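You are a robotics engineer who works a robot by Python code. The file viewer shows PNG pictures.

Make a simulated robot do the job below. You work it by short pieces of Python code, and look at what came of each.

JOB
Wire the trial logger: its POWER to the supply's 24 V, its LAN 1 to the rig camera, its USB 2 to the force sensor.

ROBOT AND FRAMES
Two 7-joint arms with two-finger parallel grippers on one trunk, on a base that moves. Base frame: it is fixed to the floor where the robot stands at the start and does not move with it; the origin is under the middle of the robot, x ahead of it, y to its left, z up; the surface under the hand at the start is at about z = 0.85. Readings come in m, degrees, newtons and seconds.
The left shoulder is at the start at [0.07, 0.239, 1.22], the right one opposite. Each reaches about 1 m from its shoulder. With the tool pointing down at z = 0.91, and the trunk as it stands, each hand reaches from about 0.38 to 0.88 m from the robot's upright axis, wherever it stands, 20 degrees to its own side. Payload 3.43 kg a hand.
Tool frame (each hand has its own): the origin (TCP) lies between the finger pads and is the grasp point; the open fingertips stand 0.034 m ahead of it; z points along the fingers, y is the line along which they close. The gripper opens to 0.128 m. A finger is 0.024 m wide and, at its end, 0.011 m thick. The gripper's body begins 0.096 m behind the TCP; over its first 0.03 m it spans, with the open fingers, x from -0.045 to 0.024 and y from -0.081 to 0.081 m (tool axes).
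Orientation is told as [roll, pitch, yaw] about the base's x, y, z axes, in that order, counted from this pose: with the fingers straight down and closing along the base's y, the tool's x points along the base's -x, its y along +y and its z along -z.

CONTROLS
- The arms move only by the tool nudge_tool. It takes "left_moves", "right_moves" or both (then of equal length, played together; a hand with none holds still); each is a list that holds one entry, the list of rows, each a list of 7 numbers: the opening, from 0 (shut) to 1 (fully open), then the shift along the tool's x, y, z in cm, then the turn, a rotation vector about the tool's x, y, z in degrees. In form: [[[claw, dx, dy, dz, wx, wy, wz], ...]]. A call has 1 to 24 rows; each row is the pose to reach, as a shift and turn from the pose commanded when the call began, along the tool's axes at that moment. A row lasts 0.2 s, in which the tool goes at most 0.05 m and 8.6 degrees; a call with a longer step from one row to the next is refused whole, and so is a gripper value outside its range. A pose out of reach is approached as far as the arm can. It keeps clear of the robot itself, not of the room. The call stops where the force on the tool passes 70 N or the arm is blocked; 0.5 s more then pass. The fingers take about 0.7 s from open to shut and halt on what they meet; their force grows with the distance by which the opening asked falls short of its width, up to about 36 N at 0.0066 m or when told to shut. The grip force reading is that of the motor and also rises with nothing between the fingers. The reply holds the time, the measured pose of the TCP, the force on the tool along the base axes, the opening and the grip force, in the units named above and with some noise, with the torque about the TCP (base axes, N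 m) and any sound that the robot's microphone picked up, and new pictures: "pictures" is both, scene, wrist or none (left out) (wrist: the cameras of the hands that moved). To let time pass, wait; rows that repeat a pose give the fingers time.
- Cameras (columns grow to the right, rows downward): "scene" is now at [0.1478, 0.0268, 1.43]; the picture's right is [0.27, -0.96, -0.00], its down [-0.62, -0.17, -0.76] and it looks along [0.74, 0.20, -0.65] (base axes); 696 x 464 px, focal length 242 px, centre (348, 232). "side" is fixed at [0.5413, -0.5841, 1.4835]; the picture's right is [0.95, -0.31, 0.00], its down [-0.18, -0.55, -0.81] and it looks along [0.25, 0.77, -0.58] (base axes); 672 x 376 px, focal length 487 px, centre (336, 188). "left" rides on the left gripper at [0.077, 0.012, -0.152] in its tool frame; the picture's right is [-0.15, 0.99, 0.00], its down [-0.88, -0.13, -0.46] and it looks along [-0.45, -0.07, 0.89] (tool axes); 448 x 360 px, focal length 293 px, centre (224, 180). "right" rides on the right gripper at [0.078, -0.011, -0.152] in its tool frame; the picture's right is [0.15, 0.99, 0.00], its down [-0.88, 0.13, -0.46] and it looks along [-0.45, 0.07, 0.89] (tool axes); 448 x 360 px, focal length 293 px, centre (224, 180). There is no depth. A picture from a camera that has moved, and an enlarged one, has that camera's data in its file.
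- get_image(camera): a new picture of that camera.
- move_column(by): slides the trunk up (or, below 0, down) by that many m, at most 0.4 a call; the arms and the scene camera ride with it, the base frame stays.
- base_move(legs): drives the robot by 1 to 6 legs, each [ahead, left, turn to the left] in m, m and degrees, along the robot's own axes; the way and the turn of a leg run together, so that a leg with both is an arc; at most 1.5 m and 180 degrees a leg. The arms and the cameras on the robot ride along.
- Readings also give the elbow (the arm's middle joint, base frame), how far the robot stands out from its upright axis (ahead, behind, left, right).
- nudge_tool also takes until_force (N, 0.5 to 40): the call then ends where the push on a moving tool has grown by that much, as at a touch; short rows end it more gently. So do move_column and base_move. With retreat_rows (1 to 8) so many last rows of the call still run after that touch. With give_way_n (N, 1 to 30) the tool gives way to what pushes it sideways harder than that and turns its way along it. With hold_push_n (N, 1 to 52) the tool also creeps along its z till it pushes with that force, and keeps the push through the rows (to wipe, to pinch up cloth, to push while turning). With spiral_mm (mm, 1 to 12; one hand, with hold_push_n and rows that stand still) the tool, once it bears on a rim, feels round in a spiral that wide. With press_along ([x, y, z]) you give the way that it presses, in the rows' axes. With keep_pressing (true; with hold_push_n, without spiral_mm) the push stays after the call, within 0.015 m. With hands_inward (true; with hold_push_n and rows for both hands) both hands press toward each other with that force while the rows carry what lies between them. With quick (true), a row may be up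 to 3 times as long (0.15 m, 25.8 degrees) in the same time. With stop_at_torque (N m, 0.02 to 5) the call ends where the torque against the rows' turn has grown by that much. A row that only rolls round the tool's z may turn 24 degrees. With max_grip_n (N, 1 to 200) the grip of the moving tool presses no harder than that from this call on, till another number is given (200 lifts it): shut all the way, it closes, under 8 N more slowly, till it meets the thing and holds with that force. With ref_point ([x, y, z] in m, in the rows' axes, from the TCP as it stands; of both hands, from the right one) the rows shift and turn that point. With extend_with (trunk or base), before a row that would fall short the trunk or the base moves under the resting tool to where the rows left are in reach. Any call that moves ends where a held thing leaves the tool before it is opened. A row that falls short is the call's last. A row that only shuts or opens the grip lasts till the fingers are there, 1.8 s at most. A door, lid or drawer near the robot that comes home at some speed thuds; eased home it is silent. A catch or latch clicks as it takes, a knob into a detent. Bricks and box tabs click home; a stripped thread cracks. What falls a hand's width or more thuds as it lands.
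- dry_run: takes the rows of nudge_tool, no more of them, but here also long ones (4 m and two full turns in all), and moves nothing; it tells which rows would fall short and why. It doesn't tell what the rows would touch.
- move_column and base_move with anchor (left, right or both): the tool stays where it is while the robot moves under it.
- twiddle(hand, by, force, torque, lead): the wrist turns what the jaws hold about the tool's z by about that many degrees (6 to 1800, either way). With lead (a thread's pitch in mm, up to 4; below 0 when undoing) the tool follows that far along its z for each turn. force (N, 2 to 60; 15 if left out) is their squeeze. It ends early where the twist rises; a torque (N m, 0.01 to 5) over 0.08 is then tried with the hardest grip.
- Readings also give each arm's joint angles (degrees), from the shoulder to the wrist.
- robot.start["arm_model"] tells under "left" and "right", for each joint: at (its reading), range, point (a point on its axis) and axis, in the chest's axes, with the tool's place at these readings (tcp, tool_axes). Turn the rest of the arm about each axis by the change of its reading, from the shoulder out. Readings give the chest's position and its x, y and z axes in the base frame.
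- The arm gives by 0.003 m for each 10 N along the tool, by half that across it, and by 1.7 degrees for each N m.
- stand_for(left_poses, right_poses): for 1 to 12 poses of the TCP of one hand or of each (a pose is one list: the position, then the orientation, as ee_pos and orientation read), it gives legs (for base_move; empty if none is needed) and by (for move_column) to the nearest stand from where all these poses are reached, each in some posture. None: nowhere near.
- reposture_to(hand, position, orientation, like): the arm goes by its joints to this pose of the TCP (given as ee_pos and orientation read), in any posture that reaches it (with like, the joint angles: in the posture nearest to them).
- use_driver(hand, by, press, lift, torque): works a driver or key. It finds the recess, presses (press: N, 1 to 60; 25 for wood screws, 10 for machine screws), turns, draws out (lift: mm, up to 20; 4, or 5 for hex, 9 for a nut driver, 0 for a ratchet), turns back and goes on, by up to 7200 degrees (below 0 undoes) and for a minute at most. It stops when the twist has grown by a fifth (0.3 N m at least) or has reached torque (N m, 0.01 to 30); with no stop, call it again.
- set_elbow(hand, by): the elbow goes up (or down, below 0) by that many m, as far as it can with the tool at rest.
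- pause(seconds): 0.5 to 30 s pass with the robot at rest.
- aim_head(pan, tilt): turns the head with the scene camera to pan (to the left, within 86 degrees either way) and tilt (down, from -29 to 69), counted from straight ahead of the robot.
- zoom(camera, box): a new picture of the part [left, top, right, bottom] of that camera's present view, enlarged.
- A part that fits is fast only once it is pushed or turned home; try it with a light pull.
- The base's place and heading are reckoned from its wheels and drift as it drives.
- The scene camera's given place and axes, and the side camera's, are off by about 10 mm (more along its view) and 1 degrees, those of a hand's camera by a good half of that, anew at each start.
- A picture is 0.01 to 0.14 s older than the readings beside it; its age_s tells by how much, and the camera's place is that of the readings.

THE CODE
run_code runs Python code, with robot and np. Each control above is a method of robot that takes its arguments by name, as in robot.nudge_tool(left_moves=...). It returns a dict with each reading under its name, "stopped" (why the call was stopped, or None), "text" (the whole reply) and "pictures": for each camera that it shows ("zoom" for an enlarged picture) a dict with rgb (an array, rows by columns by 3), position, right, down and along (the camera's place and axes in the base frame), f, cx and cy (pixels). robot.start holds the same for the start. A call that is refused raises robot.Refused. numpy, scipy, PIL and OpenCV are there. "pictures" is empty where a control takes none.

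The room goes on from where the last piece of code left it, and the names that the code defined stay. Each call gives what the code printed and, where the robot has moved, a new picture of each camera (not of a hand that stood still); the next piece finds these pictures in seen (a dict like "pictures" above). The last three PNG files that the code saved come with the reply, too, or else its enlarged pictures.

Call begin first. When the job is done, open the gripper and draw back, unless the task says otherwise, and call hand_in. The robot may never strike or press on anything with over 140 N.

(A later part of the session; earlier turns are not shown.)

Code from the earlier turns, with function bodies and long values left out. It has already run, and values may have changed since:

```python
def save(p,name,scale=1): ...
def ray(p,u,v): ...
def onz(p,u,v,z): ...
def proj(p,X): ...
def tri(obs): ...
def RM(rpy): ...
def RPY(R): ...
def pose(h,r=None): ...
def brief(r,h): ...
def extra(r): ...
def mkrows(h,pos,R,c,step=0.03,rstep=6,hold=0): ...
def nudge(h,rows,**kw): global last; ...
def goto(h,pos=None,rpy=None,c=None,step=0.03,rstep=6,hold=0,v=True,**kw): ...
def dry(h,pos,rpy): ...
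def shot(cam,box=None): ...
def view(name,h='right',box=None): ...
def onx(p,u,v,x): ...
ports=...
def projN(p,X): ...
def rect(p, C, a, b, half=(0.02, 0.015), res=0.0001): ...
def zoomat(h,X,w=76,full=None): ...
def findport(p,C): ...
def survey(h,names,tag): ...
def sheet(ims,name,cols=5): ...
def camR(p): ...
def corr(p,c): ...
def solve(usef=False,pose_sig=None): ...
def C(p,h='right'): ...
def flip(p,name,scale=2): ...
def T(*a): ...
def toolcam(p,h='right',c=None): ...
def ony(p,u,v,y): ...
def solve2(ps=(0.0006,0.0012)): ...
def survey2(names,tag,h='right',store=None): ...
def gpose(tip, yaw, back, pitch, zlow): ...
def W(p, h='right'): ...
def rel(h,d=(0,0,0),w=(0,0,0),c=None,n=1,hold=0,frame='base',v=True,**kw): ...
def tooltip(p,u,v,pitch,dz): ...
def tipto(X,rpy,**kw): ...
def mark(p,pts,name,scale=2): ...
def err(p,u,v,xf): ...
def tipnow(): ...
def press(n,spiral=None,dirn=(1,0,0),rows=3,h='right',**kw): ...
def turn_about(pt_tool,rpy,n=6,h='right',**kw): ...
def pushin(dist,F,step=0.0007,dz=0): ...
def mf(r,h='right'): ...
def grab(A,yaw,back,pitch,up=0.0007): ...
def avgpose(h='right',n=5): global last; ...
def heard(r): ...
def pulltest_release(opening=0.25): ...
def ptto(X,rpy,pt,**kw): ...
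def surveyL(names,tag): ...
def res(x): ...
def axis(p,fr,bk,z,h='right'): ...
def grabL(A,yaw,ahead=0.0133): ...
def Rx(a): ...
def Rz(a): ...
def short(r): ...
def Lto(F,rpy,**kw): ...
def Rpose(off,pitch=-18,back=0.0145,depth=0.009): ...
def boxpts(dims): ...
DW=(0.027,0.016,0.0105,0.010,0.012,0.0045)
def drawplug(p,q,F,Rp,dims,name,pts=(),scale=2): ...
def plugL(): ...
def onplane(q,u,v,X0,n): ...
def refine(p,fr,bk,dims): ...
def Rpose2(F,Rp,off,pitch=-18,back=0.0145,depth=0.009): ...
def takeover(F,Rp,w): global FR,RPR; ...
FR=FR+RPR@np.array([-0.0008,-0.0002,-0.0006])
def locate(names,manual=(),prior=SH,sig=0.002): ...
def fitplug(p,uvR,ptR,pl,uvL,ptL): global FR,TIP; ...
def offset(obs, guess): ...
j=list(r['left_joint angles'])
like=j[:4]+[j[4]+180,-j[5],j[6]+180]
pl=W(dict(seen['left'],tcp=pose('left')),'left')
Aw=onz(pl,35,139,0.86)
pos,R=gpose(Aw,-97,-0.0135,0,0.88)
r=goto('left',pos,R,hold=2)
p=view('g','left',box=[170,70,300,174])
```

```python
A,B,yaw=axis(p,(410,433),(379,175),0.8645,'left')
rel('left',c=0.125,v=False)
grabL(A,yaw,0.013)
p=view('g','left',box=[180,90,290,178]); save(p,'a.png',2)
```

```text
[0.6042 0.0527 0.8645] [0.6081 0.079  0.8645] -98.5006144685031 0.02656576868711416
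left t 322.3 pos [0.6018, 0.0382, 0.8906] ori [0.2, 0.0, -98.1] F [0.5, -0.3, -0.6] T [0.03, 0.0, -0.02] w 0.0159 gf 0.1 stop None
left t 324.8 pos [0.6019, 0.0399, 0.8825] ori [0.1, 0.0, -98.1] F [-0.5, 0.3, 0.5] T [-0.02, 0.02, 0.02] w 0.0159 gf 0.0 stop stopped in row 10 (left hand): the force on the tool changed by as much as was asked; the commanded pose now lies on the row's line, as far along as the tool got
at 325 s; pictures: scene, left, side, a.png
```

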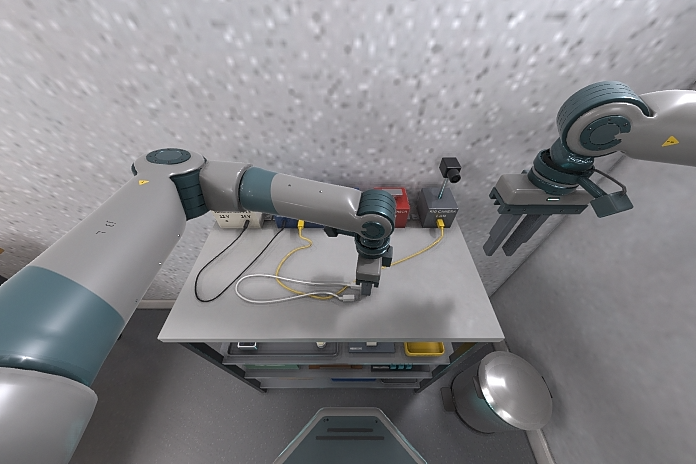

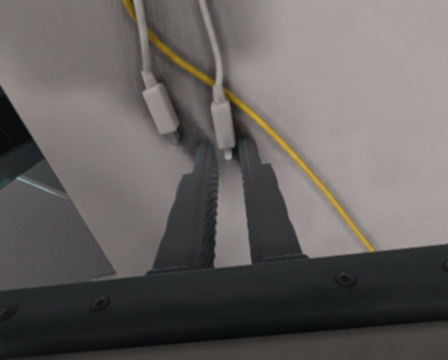

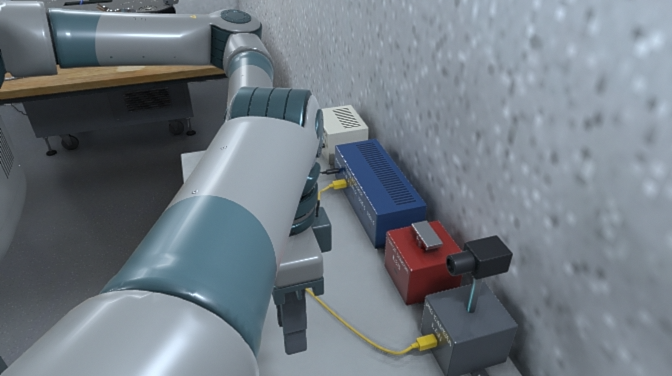

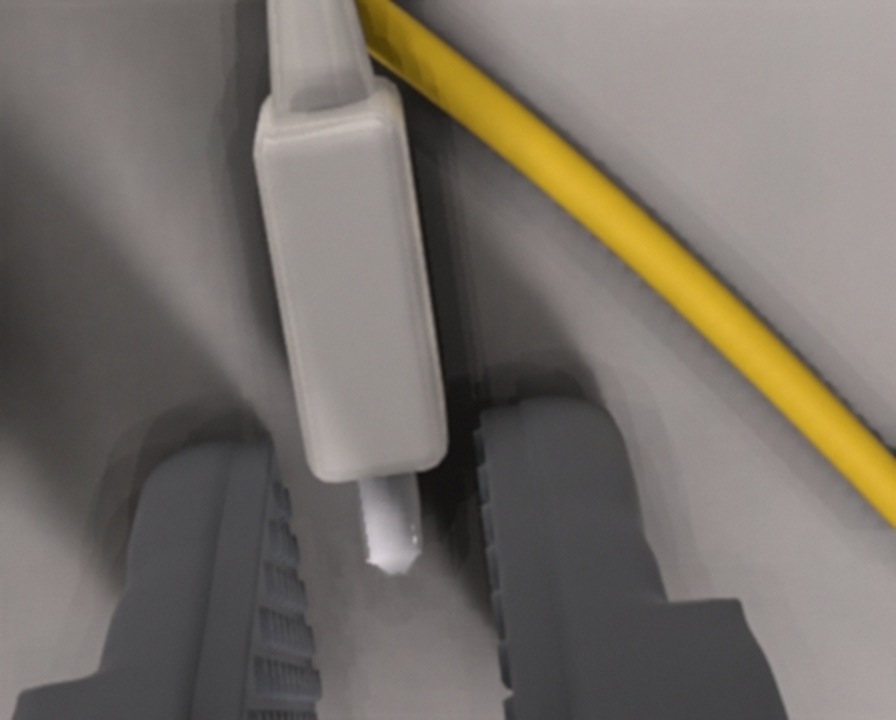

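```python
print(onz(toolcam(p,'left'),380/2,476/2,0.0202))
rel('left',[-0.0005,0,0],frame='tool',v=False)
r=rel('left',c=0.0,hold=2,max_grip_n=30,v=False); brief(r,'left')
p=view('g','left',box=[180,90,290,178]); save(p,'a.png',2)
r=rel('left',[0,0,0.04],n=5,hold=1,v=False); brief(r,'left')
p=view('g','left',box=[180,90,290,178]); save(p,'b.png',2)
```

```text
[0.0123 0.0003 0.0202]
left t 326.9 pos [0.6017, 0.0383, 0.8852] ori [0.0, -0.4, -98.7] F [-0.1, -0.4, -0.5] T [-0.01, 0.0, 0.0] w 0.0032 gf 36.0 stop None
left t 328.5 pos [0.6017, 0.0391, 0.9249] ori [0.0, -0.4, -98.7] F [-1.2, -0.9, 0.4] T [0.03, 0.0, 0.02] w 0.0032 gf 36.2 stop None
at 328 s; pictures: scene, left, side, a.png, b.png
```

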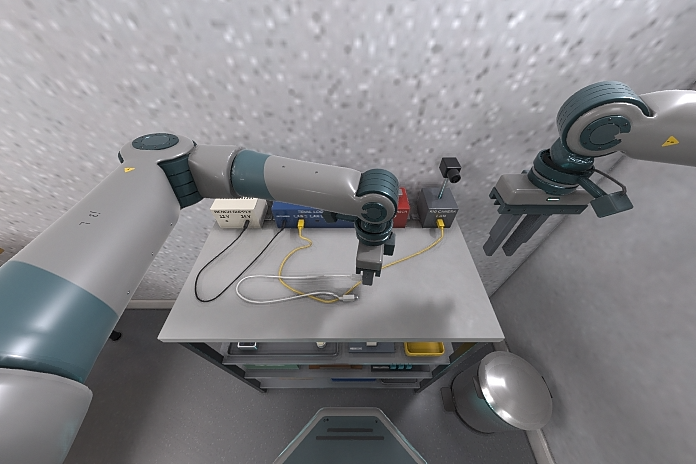

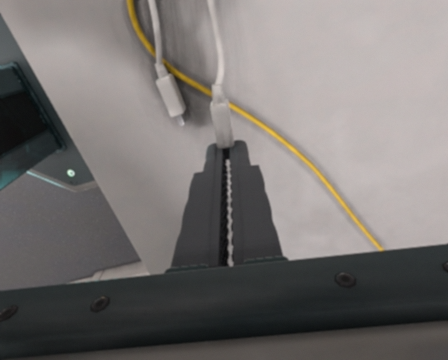

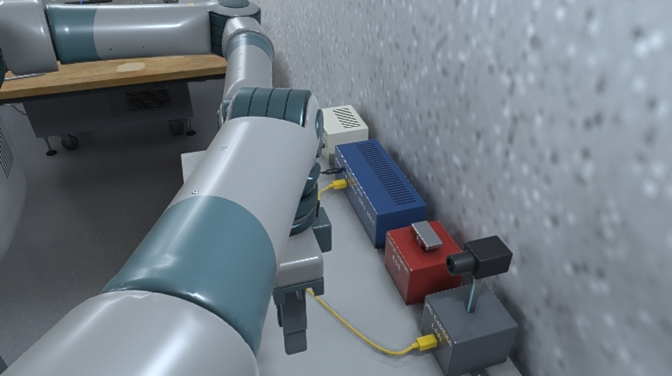

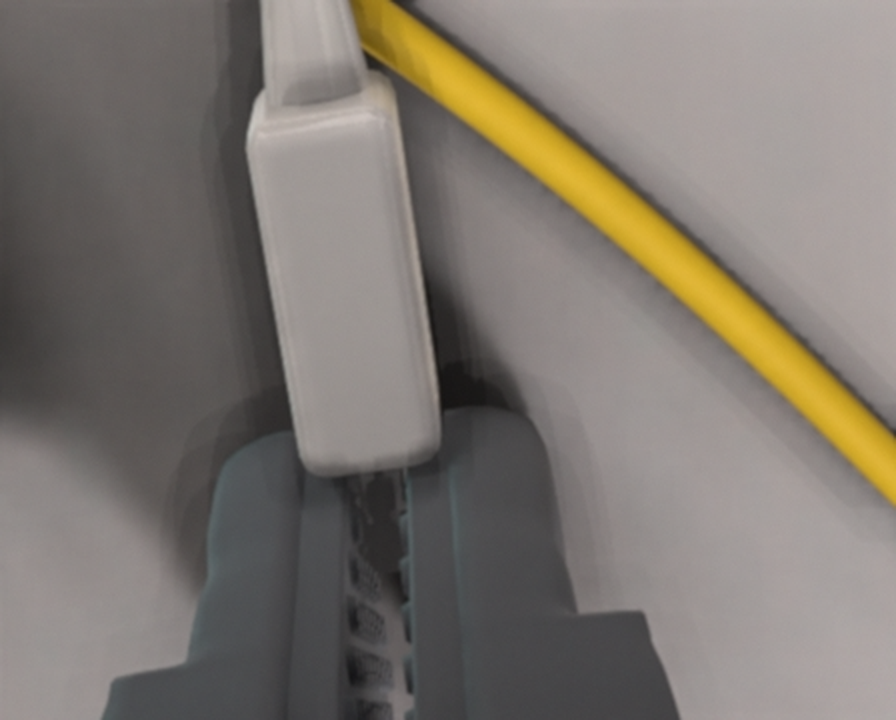

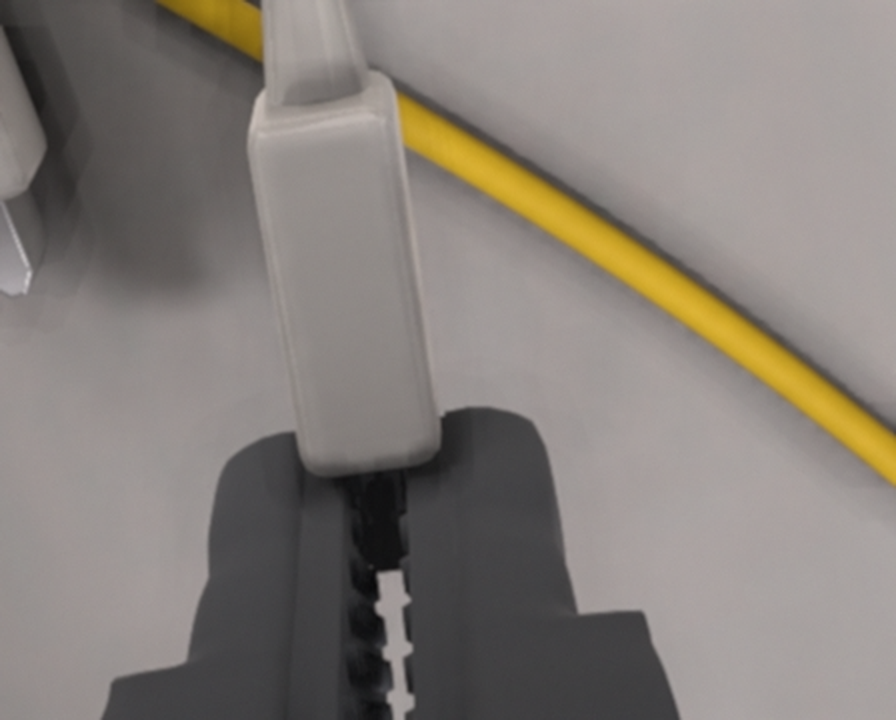

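```python
FL=np.array([0.0128,0,0.027])
HF=np.array([0.71,0.08,0.93])
Lto([0.67,0.07,0.92],[-10,0,-45],step=0.012,rstep=5)
r=Lto(HF,[-45,0,0],step=0.012,rstep=5,hold=2); brief(r,'left'); print(r['left_joint angles'])
pos,R=Rpose(0.10,pitch=-18); r=goto('right',pos,R,c=0.25,v=False); short(r)
pos,R=Rpose(0.03,pitch=-18); r=goto('right',pos,R,step=0.015,hold=2,v=False); short(r); brief(r,'right')
p=view('g',box=[160,105,270,193]); F,Rp=plugL(); drawplug(p,W(p),F,Rp,DW,'a.png')
```

```text
left t 334.1 pos [0.7223, 0.0992, 0.9505] ori [-45.2, 0.2, 0.0] F [-0.7, -0.6, -0.4] T [-0.02, -0.03, -0.01] w 0.0032 gf 36.0 stop None
[68.6, 37.0, -75.9, 102.9, 96.9, -55.0, 56.2]
right t 338.6 pos [0.6829, 0.0449, 0.9694] ori [46.2, -12.5, -13.0] F [0.2, 0.1, 0.0] T [0.04, 0.01, 0.0] w 0.0317 gf 0.0 stop None
at 339 s; pictures: scene, right, left, side, a.png
```

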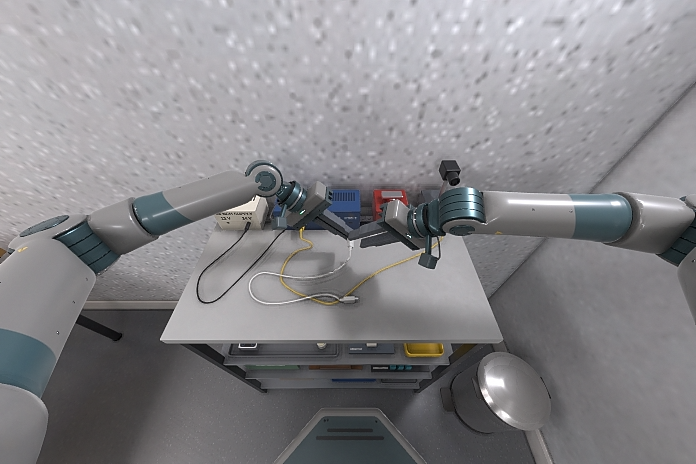

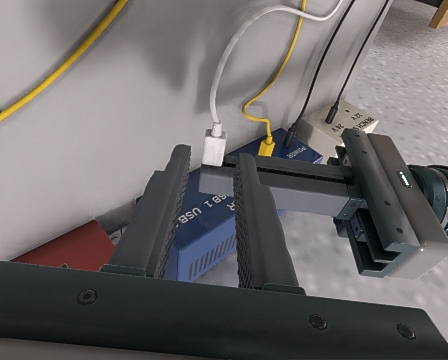

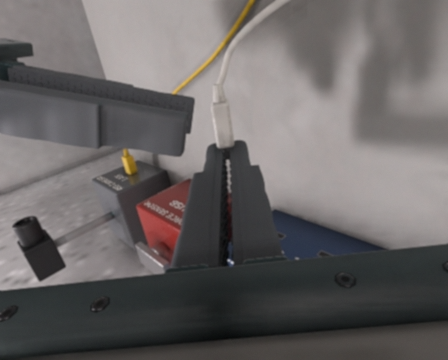

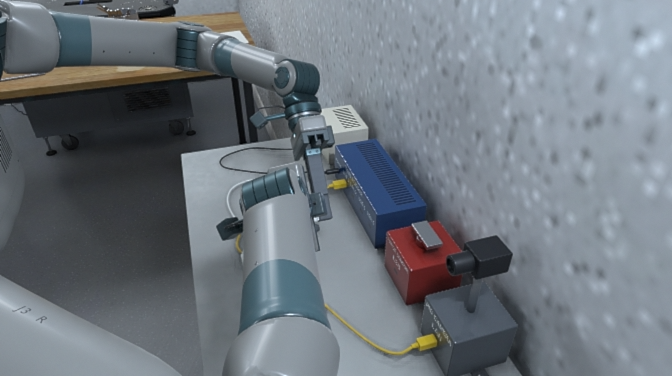

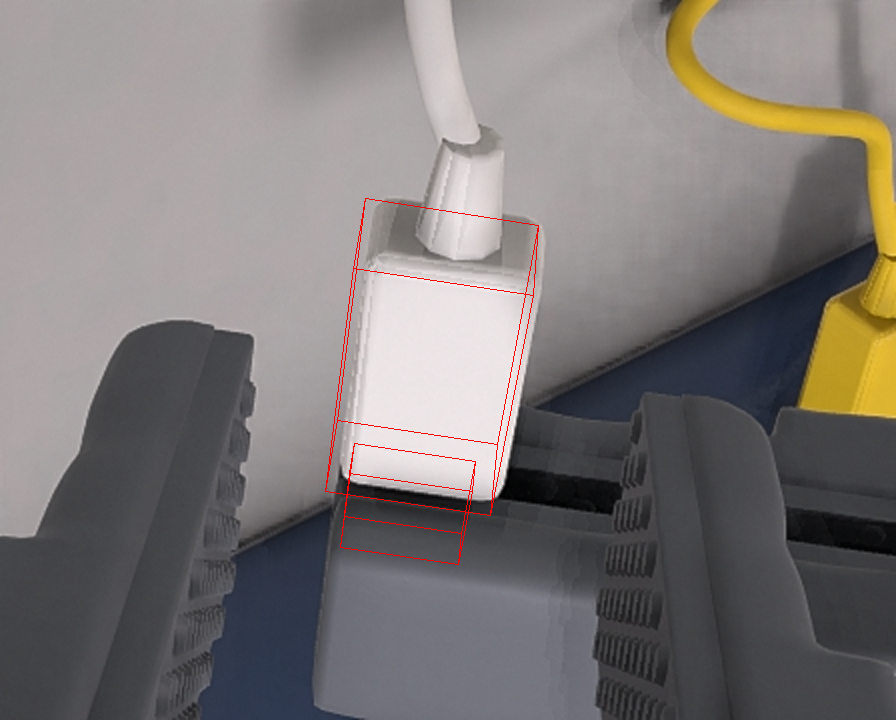

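```python
F,Rp=refine(p,(423,492),(451,277),DW)
pos,R=Rpose2(F,Rp,0.0,pitch=-18,back=0.014,depth=0.0095); r=goto('right',pos,R,step=0.005,hold=2,until_force=4,v=False); short(r); brief(r,'right'); brief(r,'left')
p=view('g',box=[160,115,270,203]); drawplug(p,W(p),F,Rp,DW,'a.png')
save(shot('left',[170,80,290,176]),'b.png',2)
```

```text
[-0.0012  0.0012 -0.    ] [-0.0272  0.0006 -0.    ] 1.416699929281537 0.026004606885724032
right t 340.6 pos [0.6834, 0.0653, 0.9474] ori [46.8, -13.2, -12.0] F [0.8, -0.6, 0.3] T [0.03, 0.01, -0.02] w 0.0317 gf 0.1 stop None
left t 340.6 pos [0.7225, 0.1005, 0.9499] ori [-45.0, 0.3, -0.1] F [-0.3, 0.0, -0.2] T [0.02, 0.01, 0.03] w 0.0032 gf 36.1 stop None
at 341 s; pictures: scene, right, side, a.png, b.png
```

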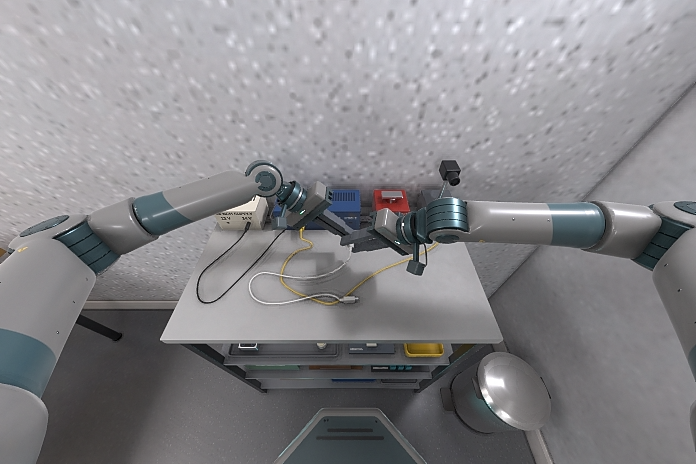

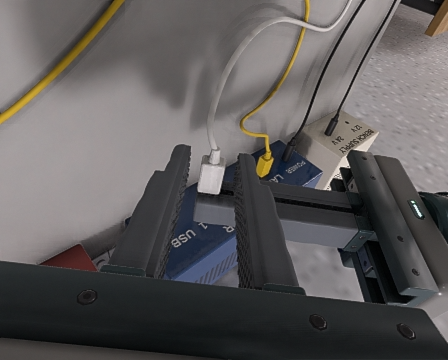

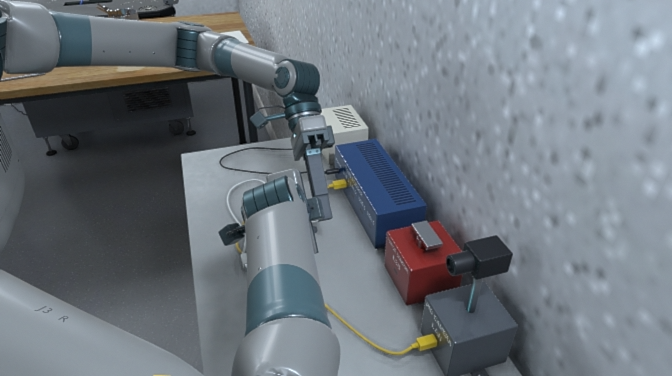

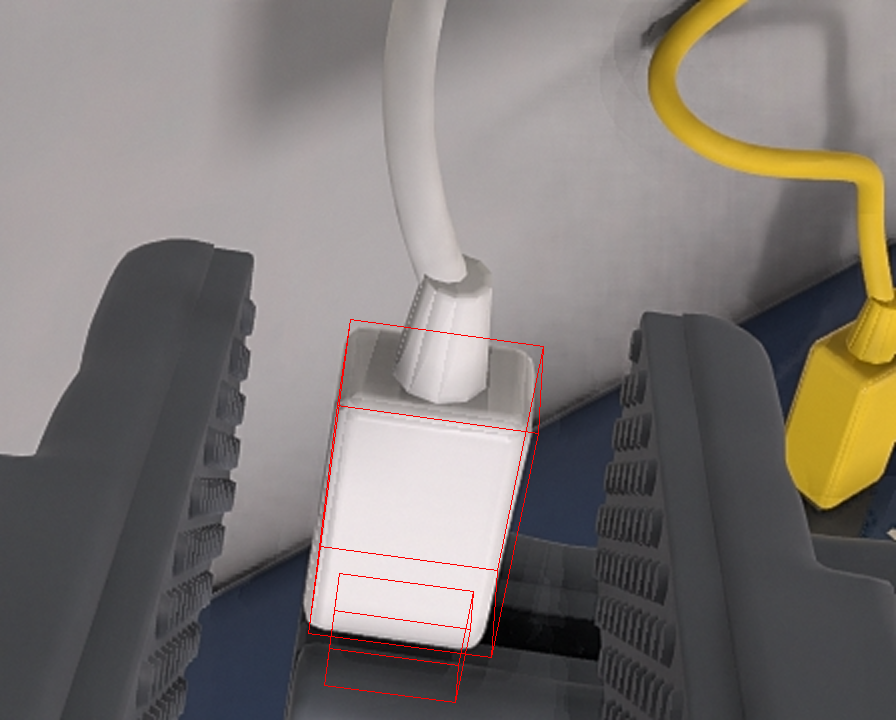

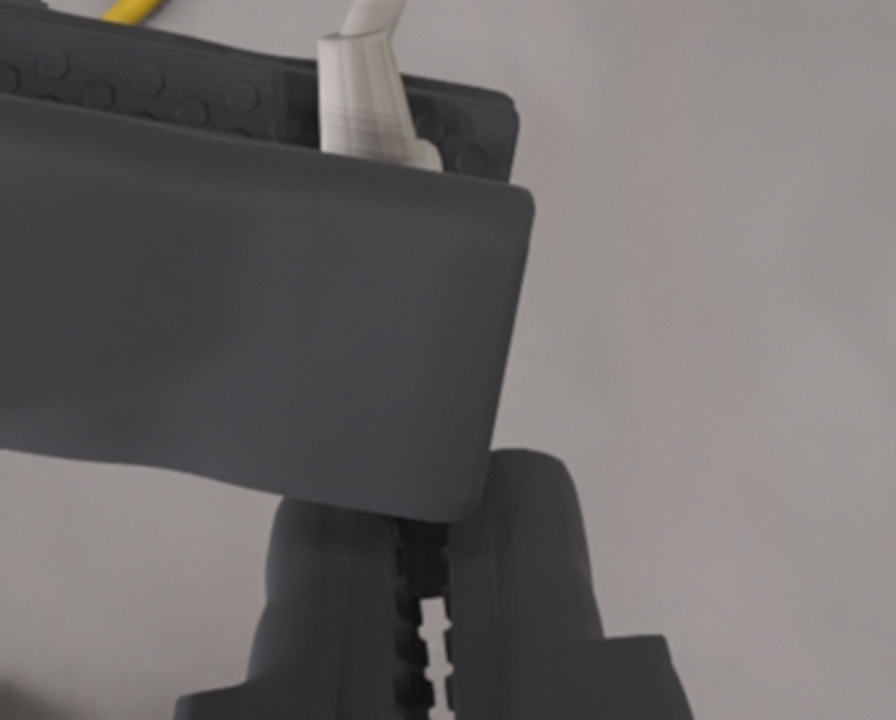

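```python
takeover(F,Rp,0.016)
p=view('g',box=[160,125,270,213]); drawplug(p,toolcam(p),FR,RPR,DW,'a.png')
pl=view('gl','left',box=[170,60,290,156]); t,R=pose('right'); drawplug(pl,W(pl,'left'),t+R@FR,R@RPR,DW,'b.png',[proj(W(pl,'left'),t+R@np.array([sx*0.012,0.0075+0.004,0.034])) for sx in(-1,1)])
```

```text
right t 342.4 pos [0.6837, 0.065, 0.9476] ori [46.8, -13.1, -12.1] F [-0.2, -0.1, -0.6] T [-0.05, 0.04, -0.04] w 0.0148 gf 36.4 stop None
left t 342.4 pos [0.7226, 0.1006, 0.95] ori [-45.0, 0.3, 0.0] F [0.0, -0.2, 0.9] T [0.02, 0.0, 0.04] w 0.0032 gf 35.8 stop None
right t 344.1 pos [0.6837, 0.0651, 0.9476] ori [46.8, -13.0, -12.0] F [-0.2, 0.4, 0.3] T [0.0, 0.02, 0.0] w 0.0148 gf 35.6 stop None
[-0.0164  0.0003  0.0297] [  0.2532 -17.8774  -0.1763]
at 345 s; pictures: scene, right, left, side, a.png, b.png
```

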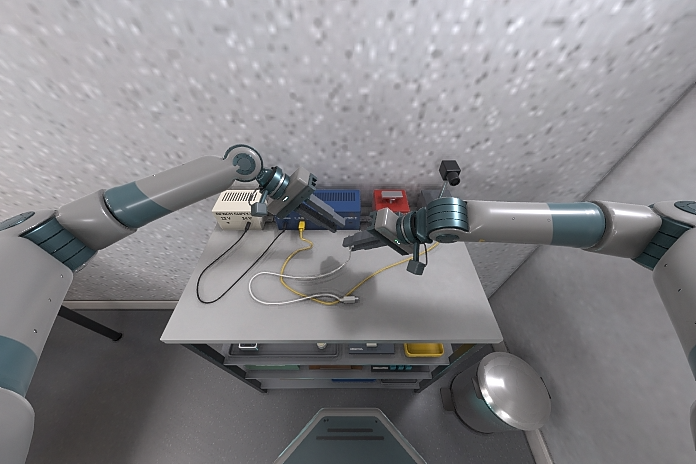

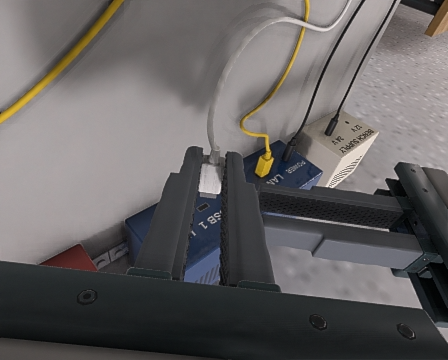

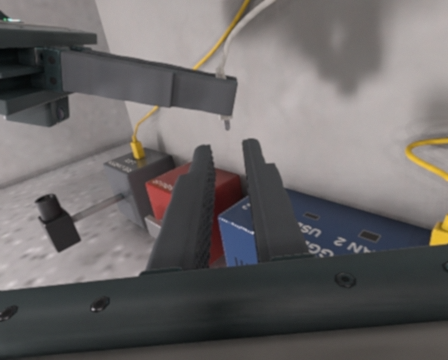

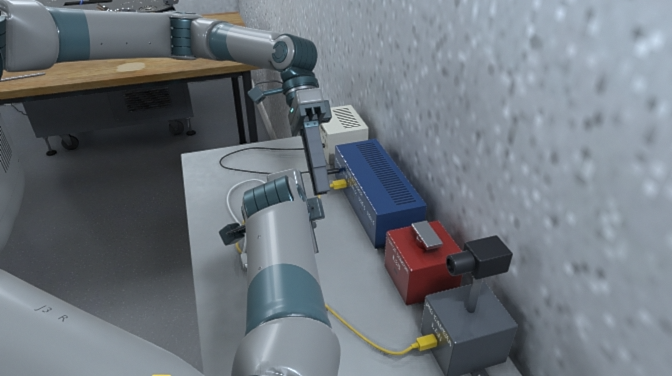

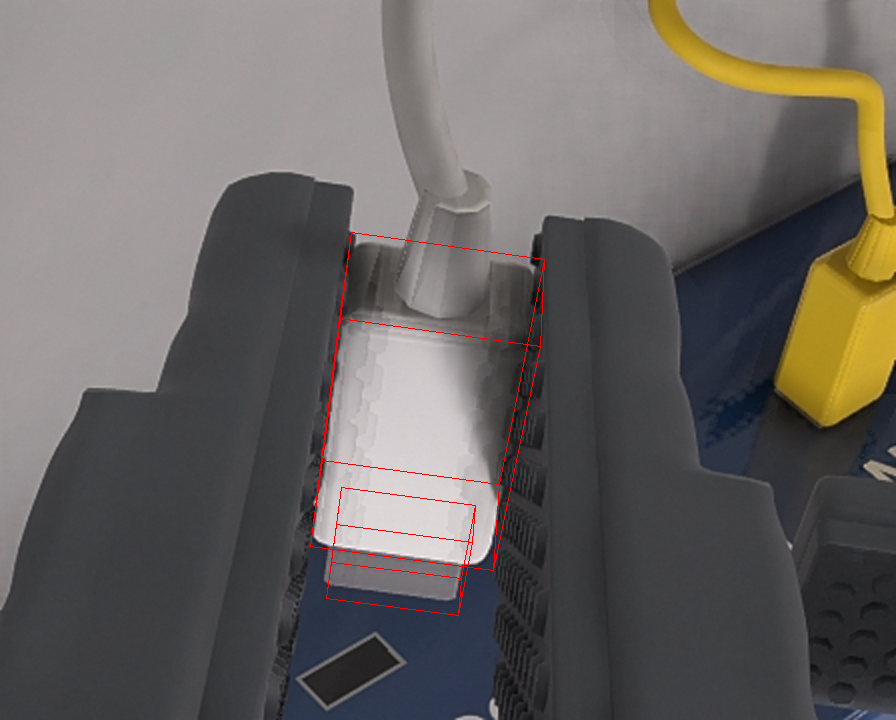

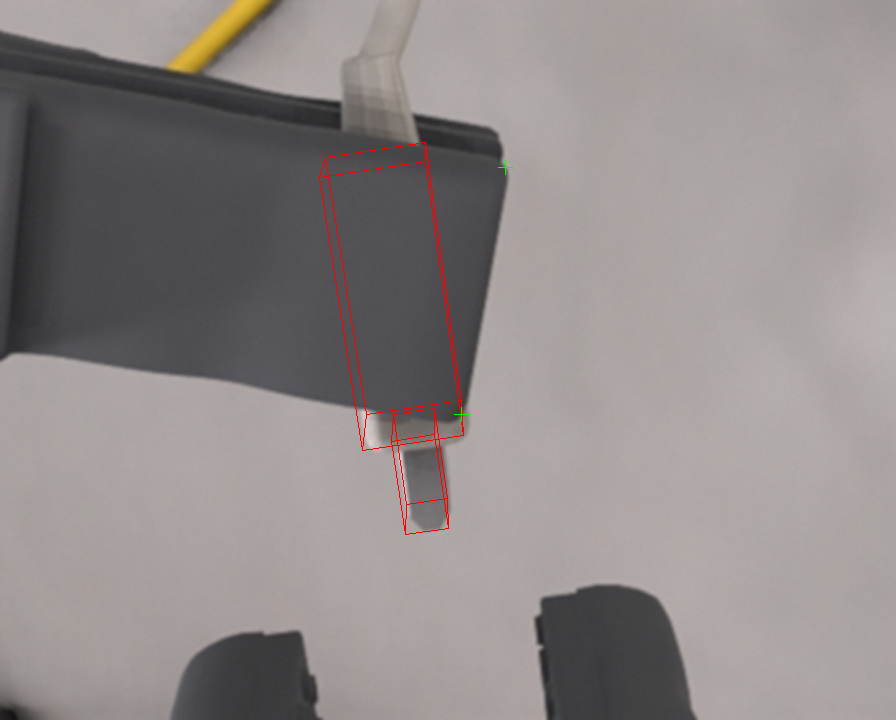

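```python
fitplug(p,(391,592),(0.008,0,0.00225),pl,(429,530),(0.010,0.006,0))
TIP=FR+RPR@np.array([0.010,0,0]); PITCH=-17.9
r=goto('left',[0.66,0.32,1.06],[-15,-10,-35],v=False); short(r)
r=goto('left',[0.71,0.27,0.99],[0,-30,-80],c=1.0,v=False); short(r)
tgt=ports['USB2']+[0.001,0.002,-0.0005]
r=tipto([0.755,0.08,0.91],[20,PITCH,-5],step=0.012,rstep=5,v=False); short(r)
r=tipto(tgt+[-0.03,0,0.003],[0,PITCH,0],step=0.012,rstep=5,v=False); short(r)
r=tipto(tgt+[-0.010,0,0.0],[0,PITCH,0],step=0.01,hold=2,v=False); brief(r,'right')
p=view('g',box=[172,165,248,226]); drawplug(p,toolcam(p),FR,RPR,DW,'a.png',[proj(W(p),tgt),proj(toolcam(p),TIP)])
def leftzoom(X):
    full=shot('left'); full['tcp']=pose('left'); return zoomat('left',X,76,W(full,'left'))
pl=leftzoom(tgt); save(pl,'b.png',2)
```

```text
[ 0.     -0.0004 -0.0001] [-0.  -0.1 -0.1  0.2]
[-0.0164 -0.0001  0.0298]
right t 354.7 pos [0.7656, 0.0818, 0.9087] ori [0.1, -17.9, -0.1] F [0.8, -0.5, -0.6] T [0.0, 0.01, -0.01] w 0.0148 gf 36.3 stop None
at 355 s; pictures: scene, right, left, side, a.png, b.png
```

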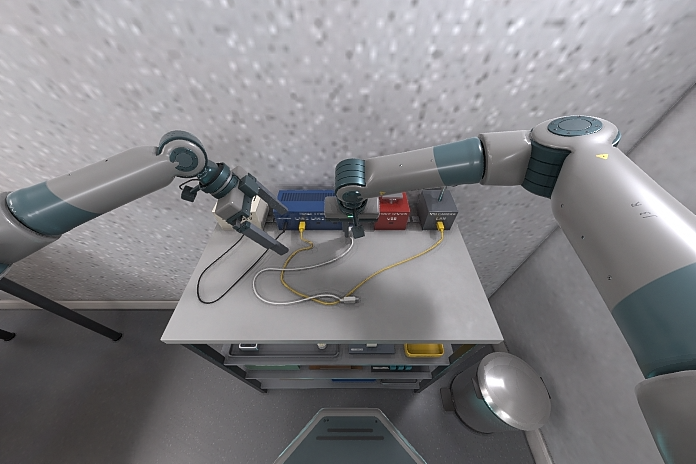

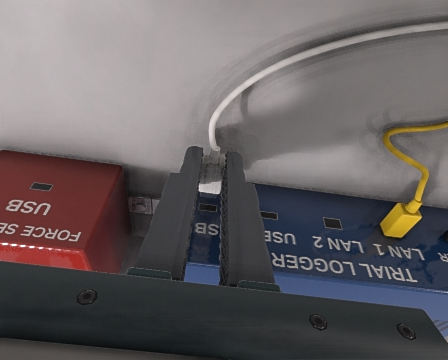

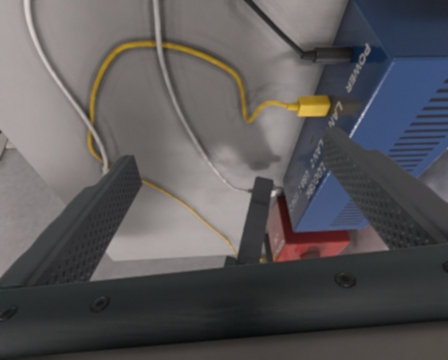

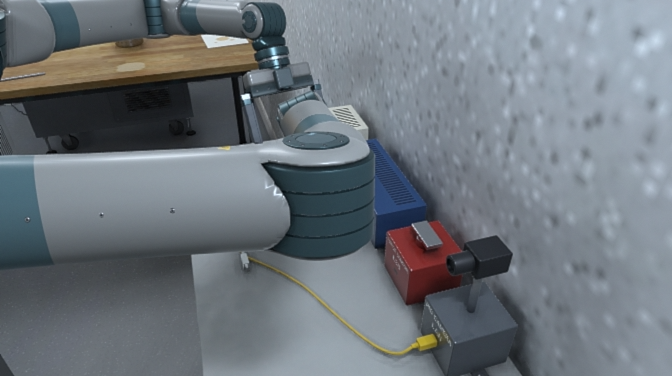

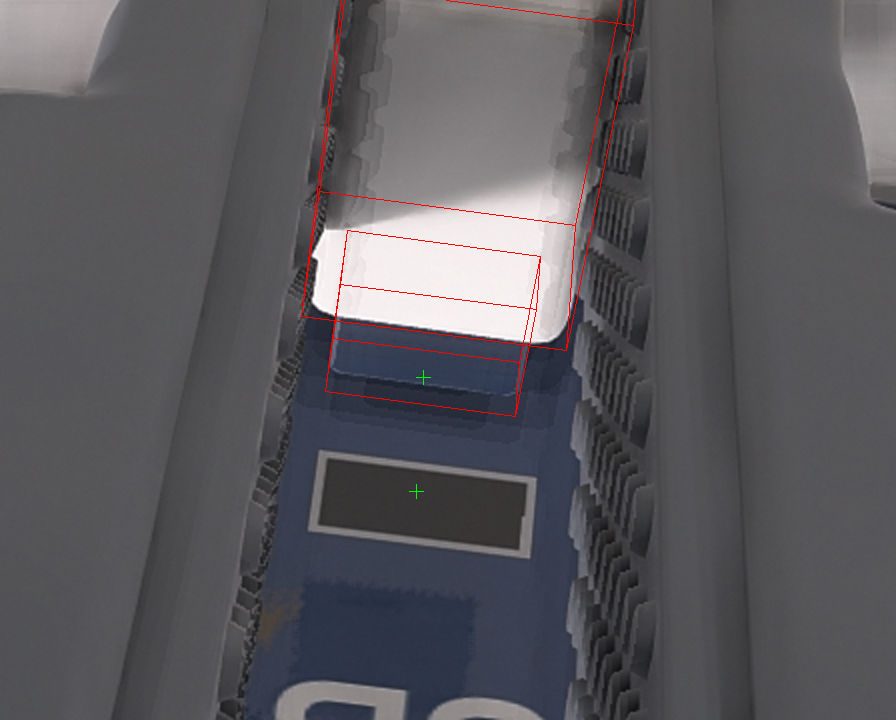

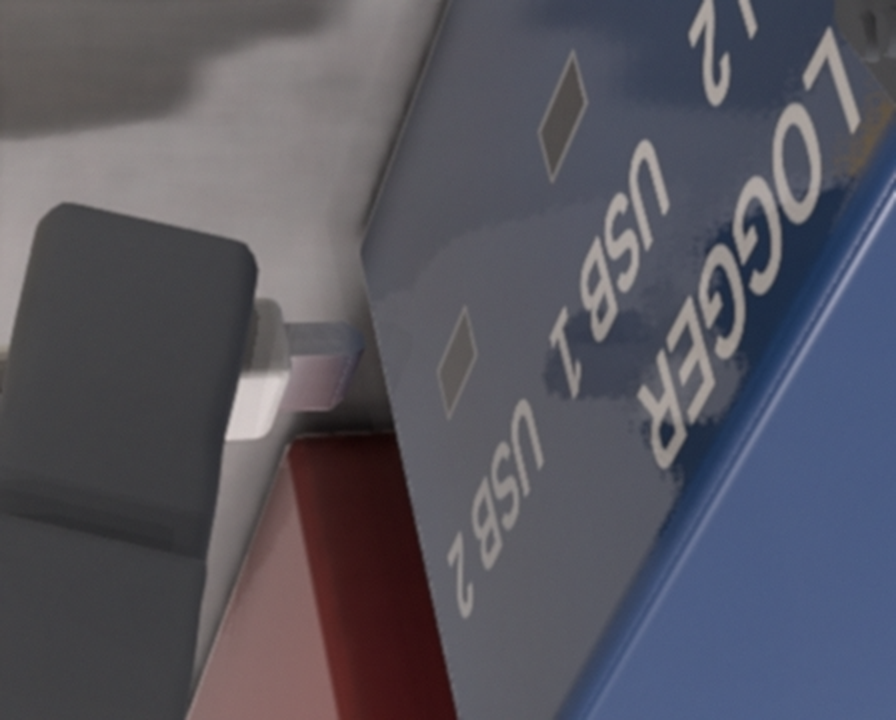

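```python
a,b=0.006,0.00225
e=offset([(W(pl,'left'),2,[((-0.002,a,b),(350,355)),((-0.002,-a,b),(329,409))],[((0,0,0),(457,362))],2),
          (W(p),2,[((-0.002,-a,b),(329,373)),((-0.002,a,b),(519,397))],[((0,0,0),(424,504))],2)],[0.01,0,0])
rel('right',e-[0.0025,0,0],n=3,hold=2,v=False); print(tipnow())
p=view('g',box=[172,165,248,226]); save(p,'a.png',2)
pl=leftzoom(tgt); save(pl,'b.png',2)
```

```text
port-tip [0.0115 0.0013 0.0008] [ 0.7  0.8  0.2 -0.6] [0.0002 0.0001 0.0002]
[0.8099 0.0829 0.8865]
at 356 s; pictures: scene, right, side, a.png, b.png
```

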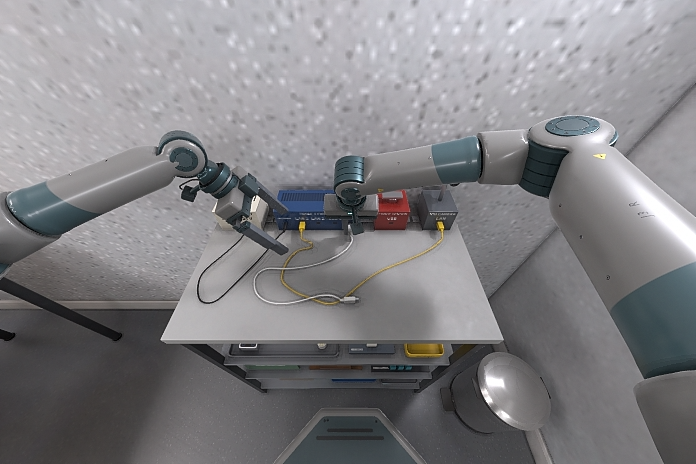

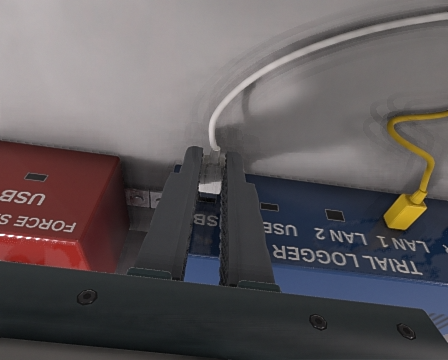

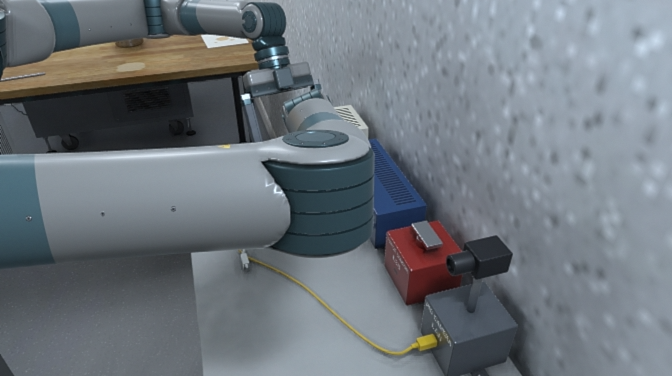

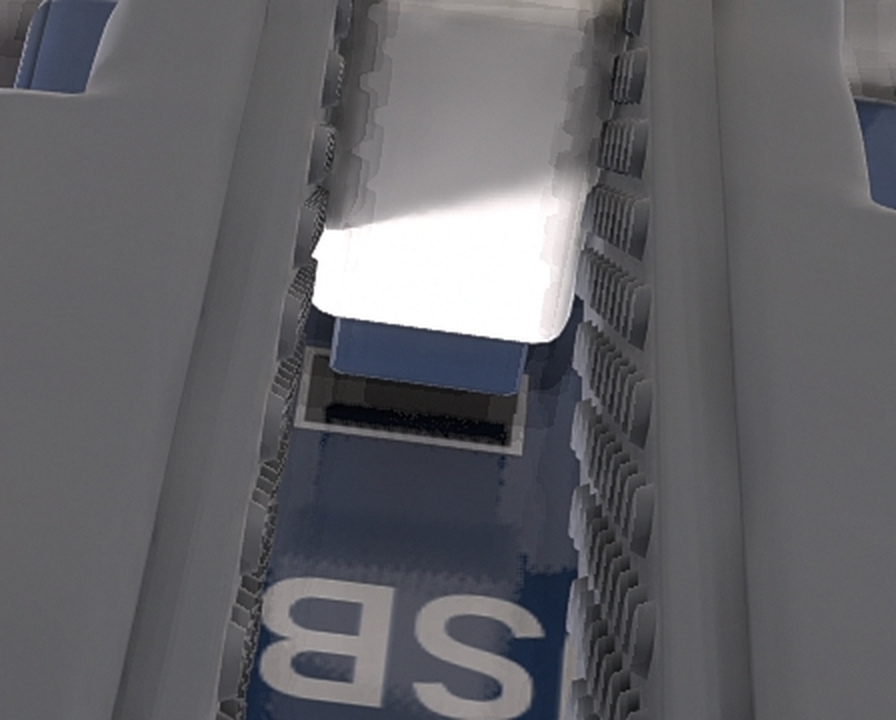

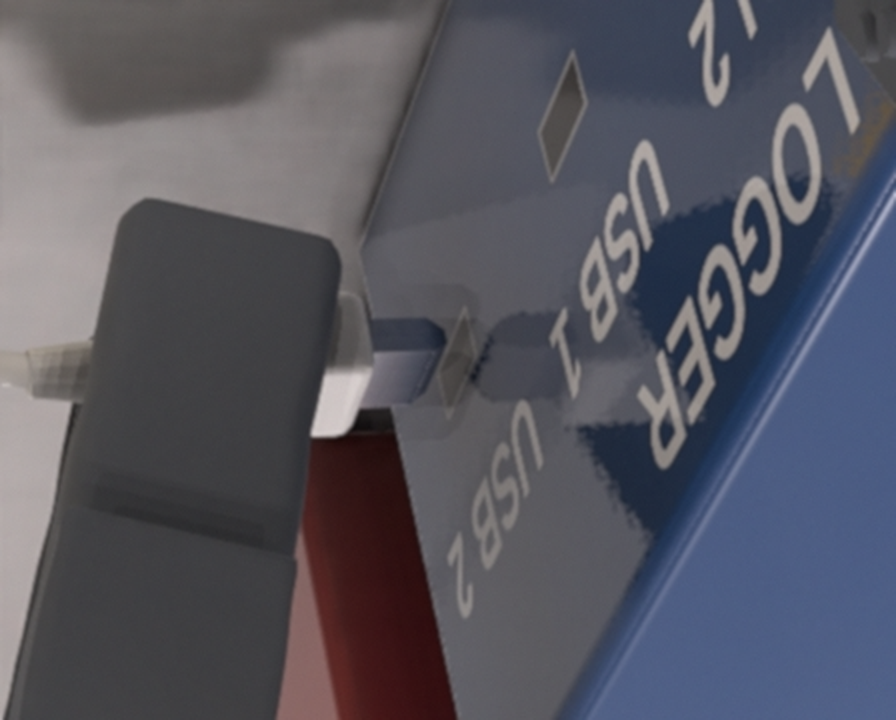

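```python
e=offset([(W(pl,'left'),2,[((-0.002,a,b),(435,350)),((-0.002,-a,b),(414,404))],[((0,0,0),(457,362))],2),
          (W(p),2,[((-0.002,-a,b),(329,373)),((-0.002,a,b),(519,397))],[((0,0,0),(412,401))],2)],[0.003,0,0])
rel('right',[0.001,e[1],e[2]],n=1,hold=1,v=False)
r=pushin(0.0145,14)
p=view('g',box=[172,165,248,226]); save(p,'a.png',2)
pl=leftzoom(tgt); save(pl,'b.png',2)
```

```text
port-tip [ 0.0023 -0.0005  0.    ] [ 0.3  0.3  0.1 -0.2] [0.0002 0.0001 0.0002]
right t 361.0 pos [0.7876, 0.0822, 0.9092] ori [0.1, -17.4, 0.0] F [-9.0, -0.5, 0.8] T [-0.02, 0.23, -0.02] w 0.0148 gf 36.0 stop None
  >> right joints allow a turn about the tool's z of: [310.0, -80.0]
  >> heard: snap
tip [0.8221 0.0822 0.8856]
at 361 s; pictures: scene, right, side, a.png, b.png
```

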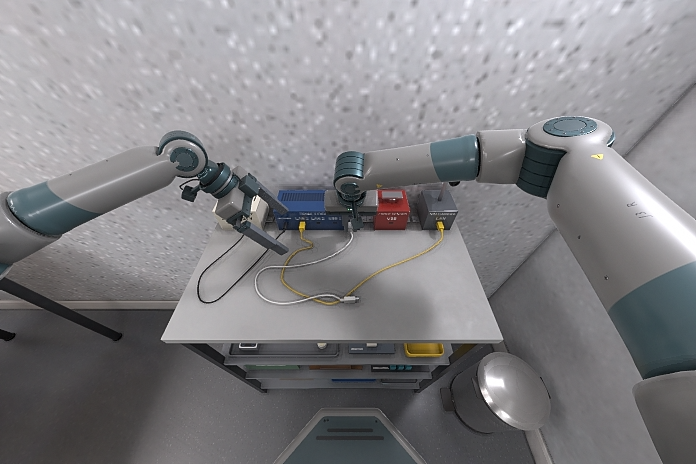

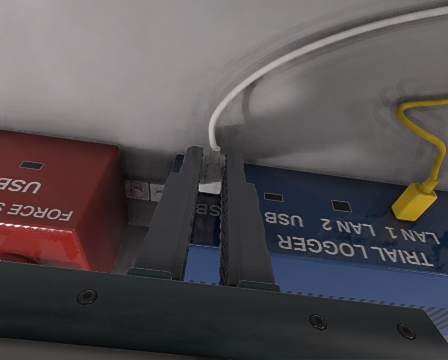

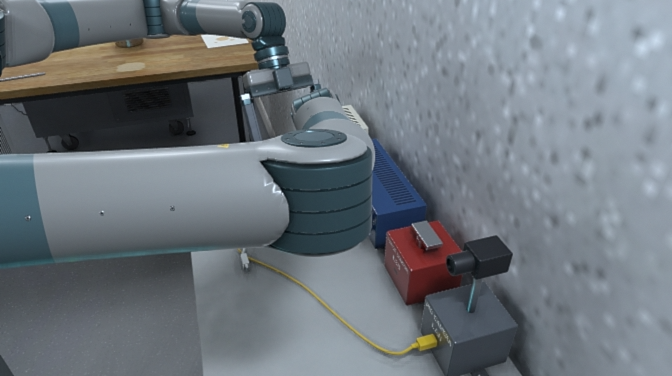

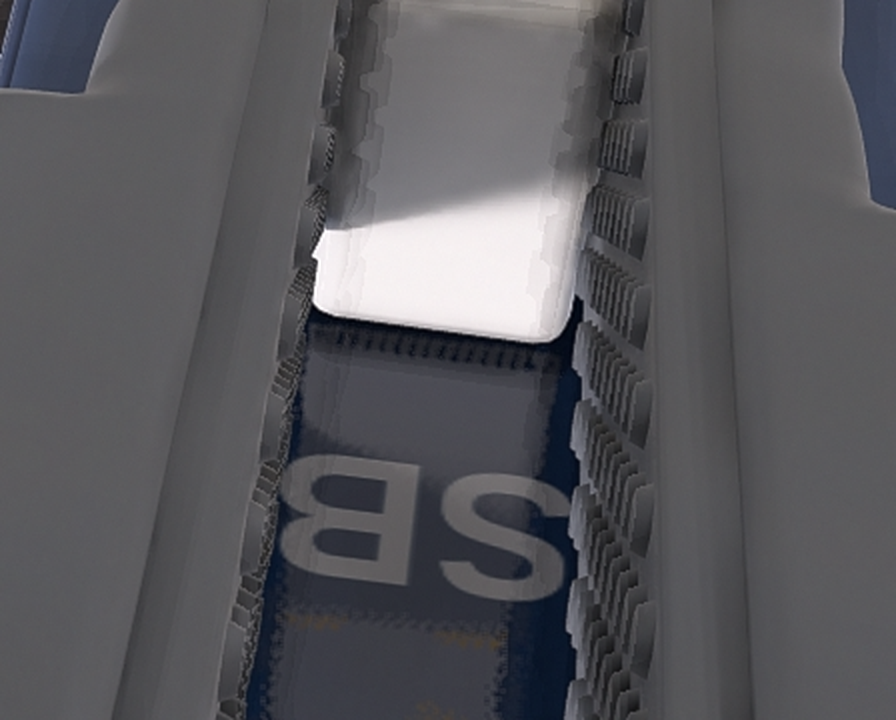

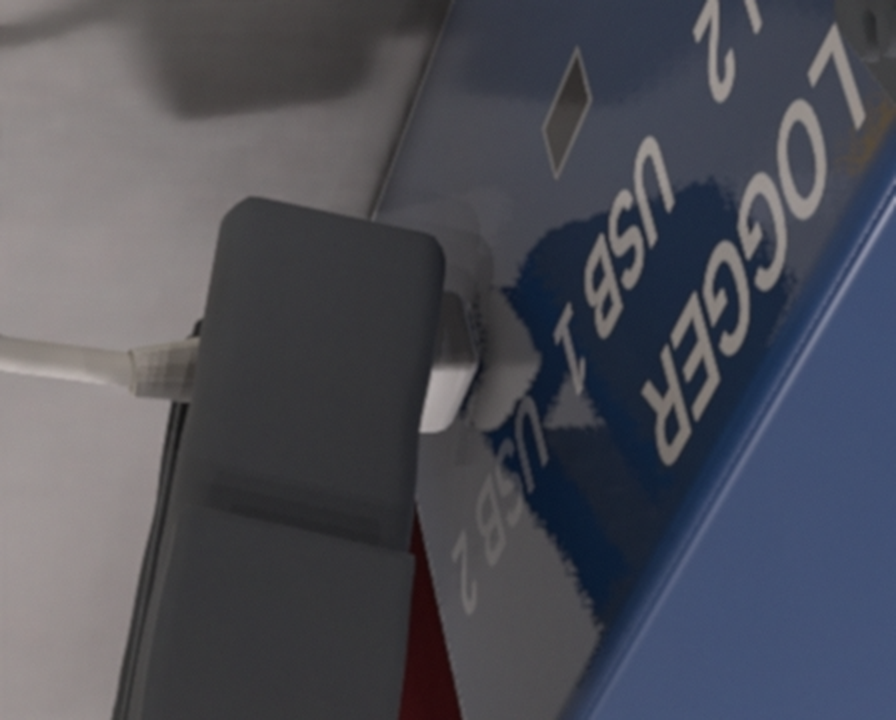

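```python
r=pushin(0.003,10)
pulltest_release(0.22)
r=rel('right',[-0.03,0,0.055],n=6,hold=1,v=False)
pl=leftzoom(tgt); save(pl,'b.png',2)
r=goto('right',[0.68,-0.02,1.03],[0,-10,0],v=False); short(r)
r=goto('right',[0.60,-0.22,1.05],[0,0,0],v=False); short(r)
pos,R=gpose([0.570,0.072],-85,-0.0135,0,0.88)
r=goto('left',[0.60,0.15,1.0],[0,0,-85],c=0.14,v=False); short(r)
r=goto('left',pos+[0,0,0.04],R,v=False); short(r)
r=goto('left',pos,R,hold=2)
p=view('g','left',box=[170,70,300,174]); save(p,'a.png',2)
```

```text
right t 362.1 pos [0.7868, 0.0827, 0.9101] ori [-0.1, -17.3, -0.1] F [-14.7, -1.7, 1.1] T [0.0, 0.31, -0.01] w 0.0148 gf 35.8 stop None
  >> right joints allow a turn about the tool's z of: [310.0, -80.0]
tip [0.8213 0.0825 0.8864]
[-8.62 -1.19  0.29] [0.8213 0.0827 0.8863] []
[ 1.19 -0.2  -0.11] [0.8212 0.0827 0.8863] []
[4.11 0.73 0.12] [0.8213 0.0827 0.8864] []
[1.16 0.69 0.28]
right t 367.7 pos [0.7866, 0.0826, 0.9096] ori [0.1, -18.0, -0.1] F [-0.1, 0.3, 0.3] T [0.03, -0.02, 0.03] w 0.029 gf 0.1 stop None
left t 378.2 pos [0.5716, 0.059, 0.9121] ori [0.0, -0.2, -85.1] F [0.4, -0.5, 0.0] T [0.01, -0.02, 0.01] w 0.018 gf 0.0 stop None
  >> left_mean force: [0.26, -0.05, -0.39]
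  >> right_mean force: [0.1, -0.2, 0.26]
  >> left joints allow a turn about the tool's z of: [190.0, -160.0]
at 378 s; pictures: scene, right, left, side, b.png, a.png
```

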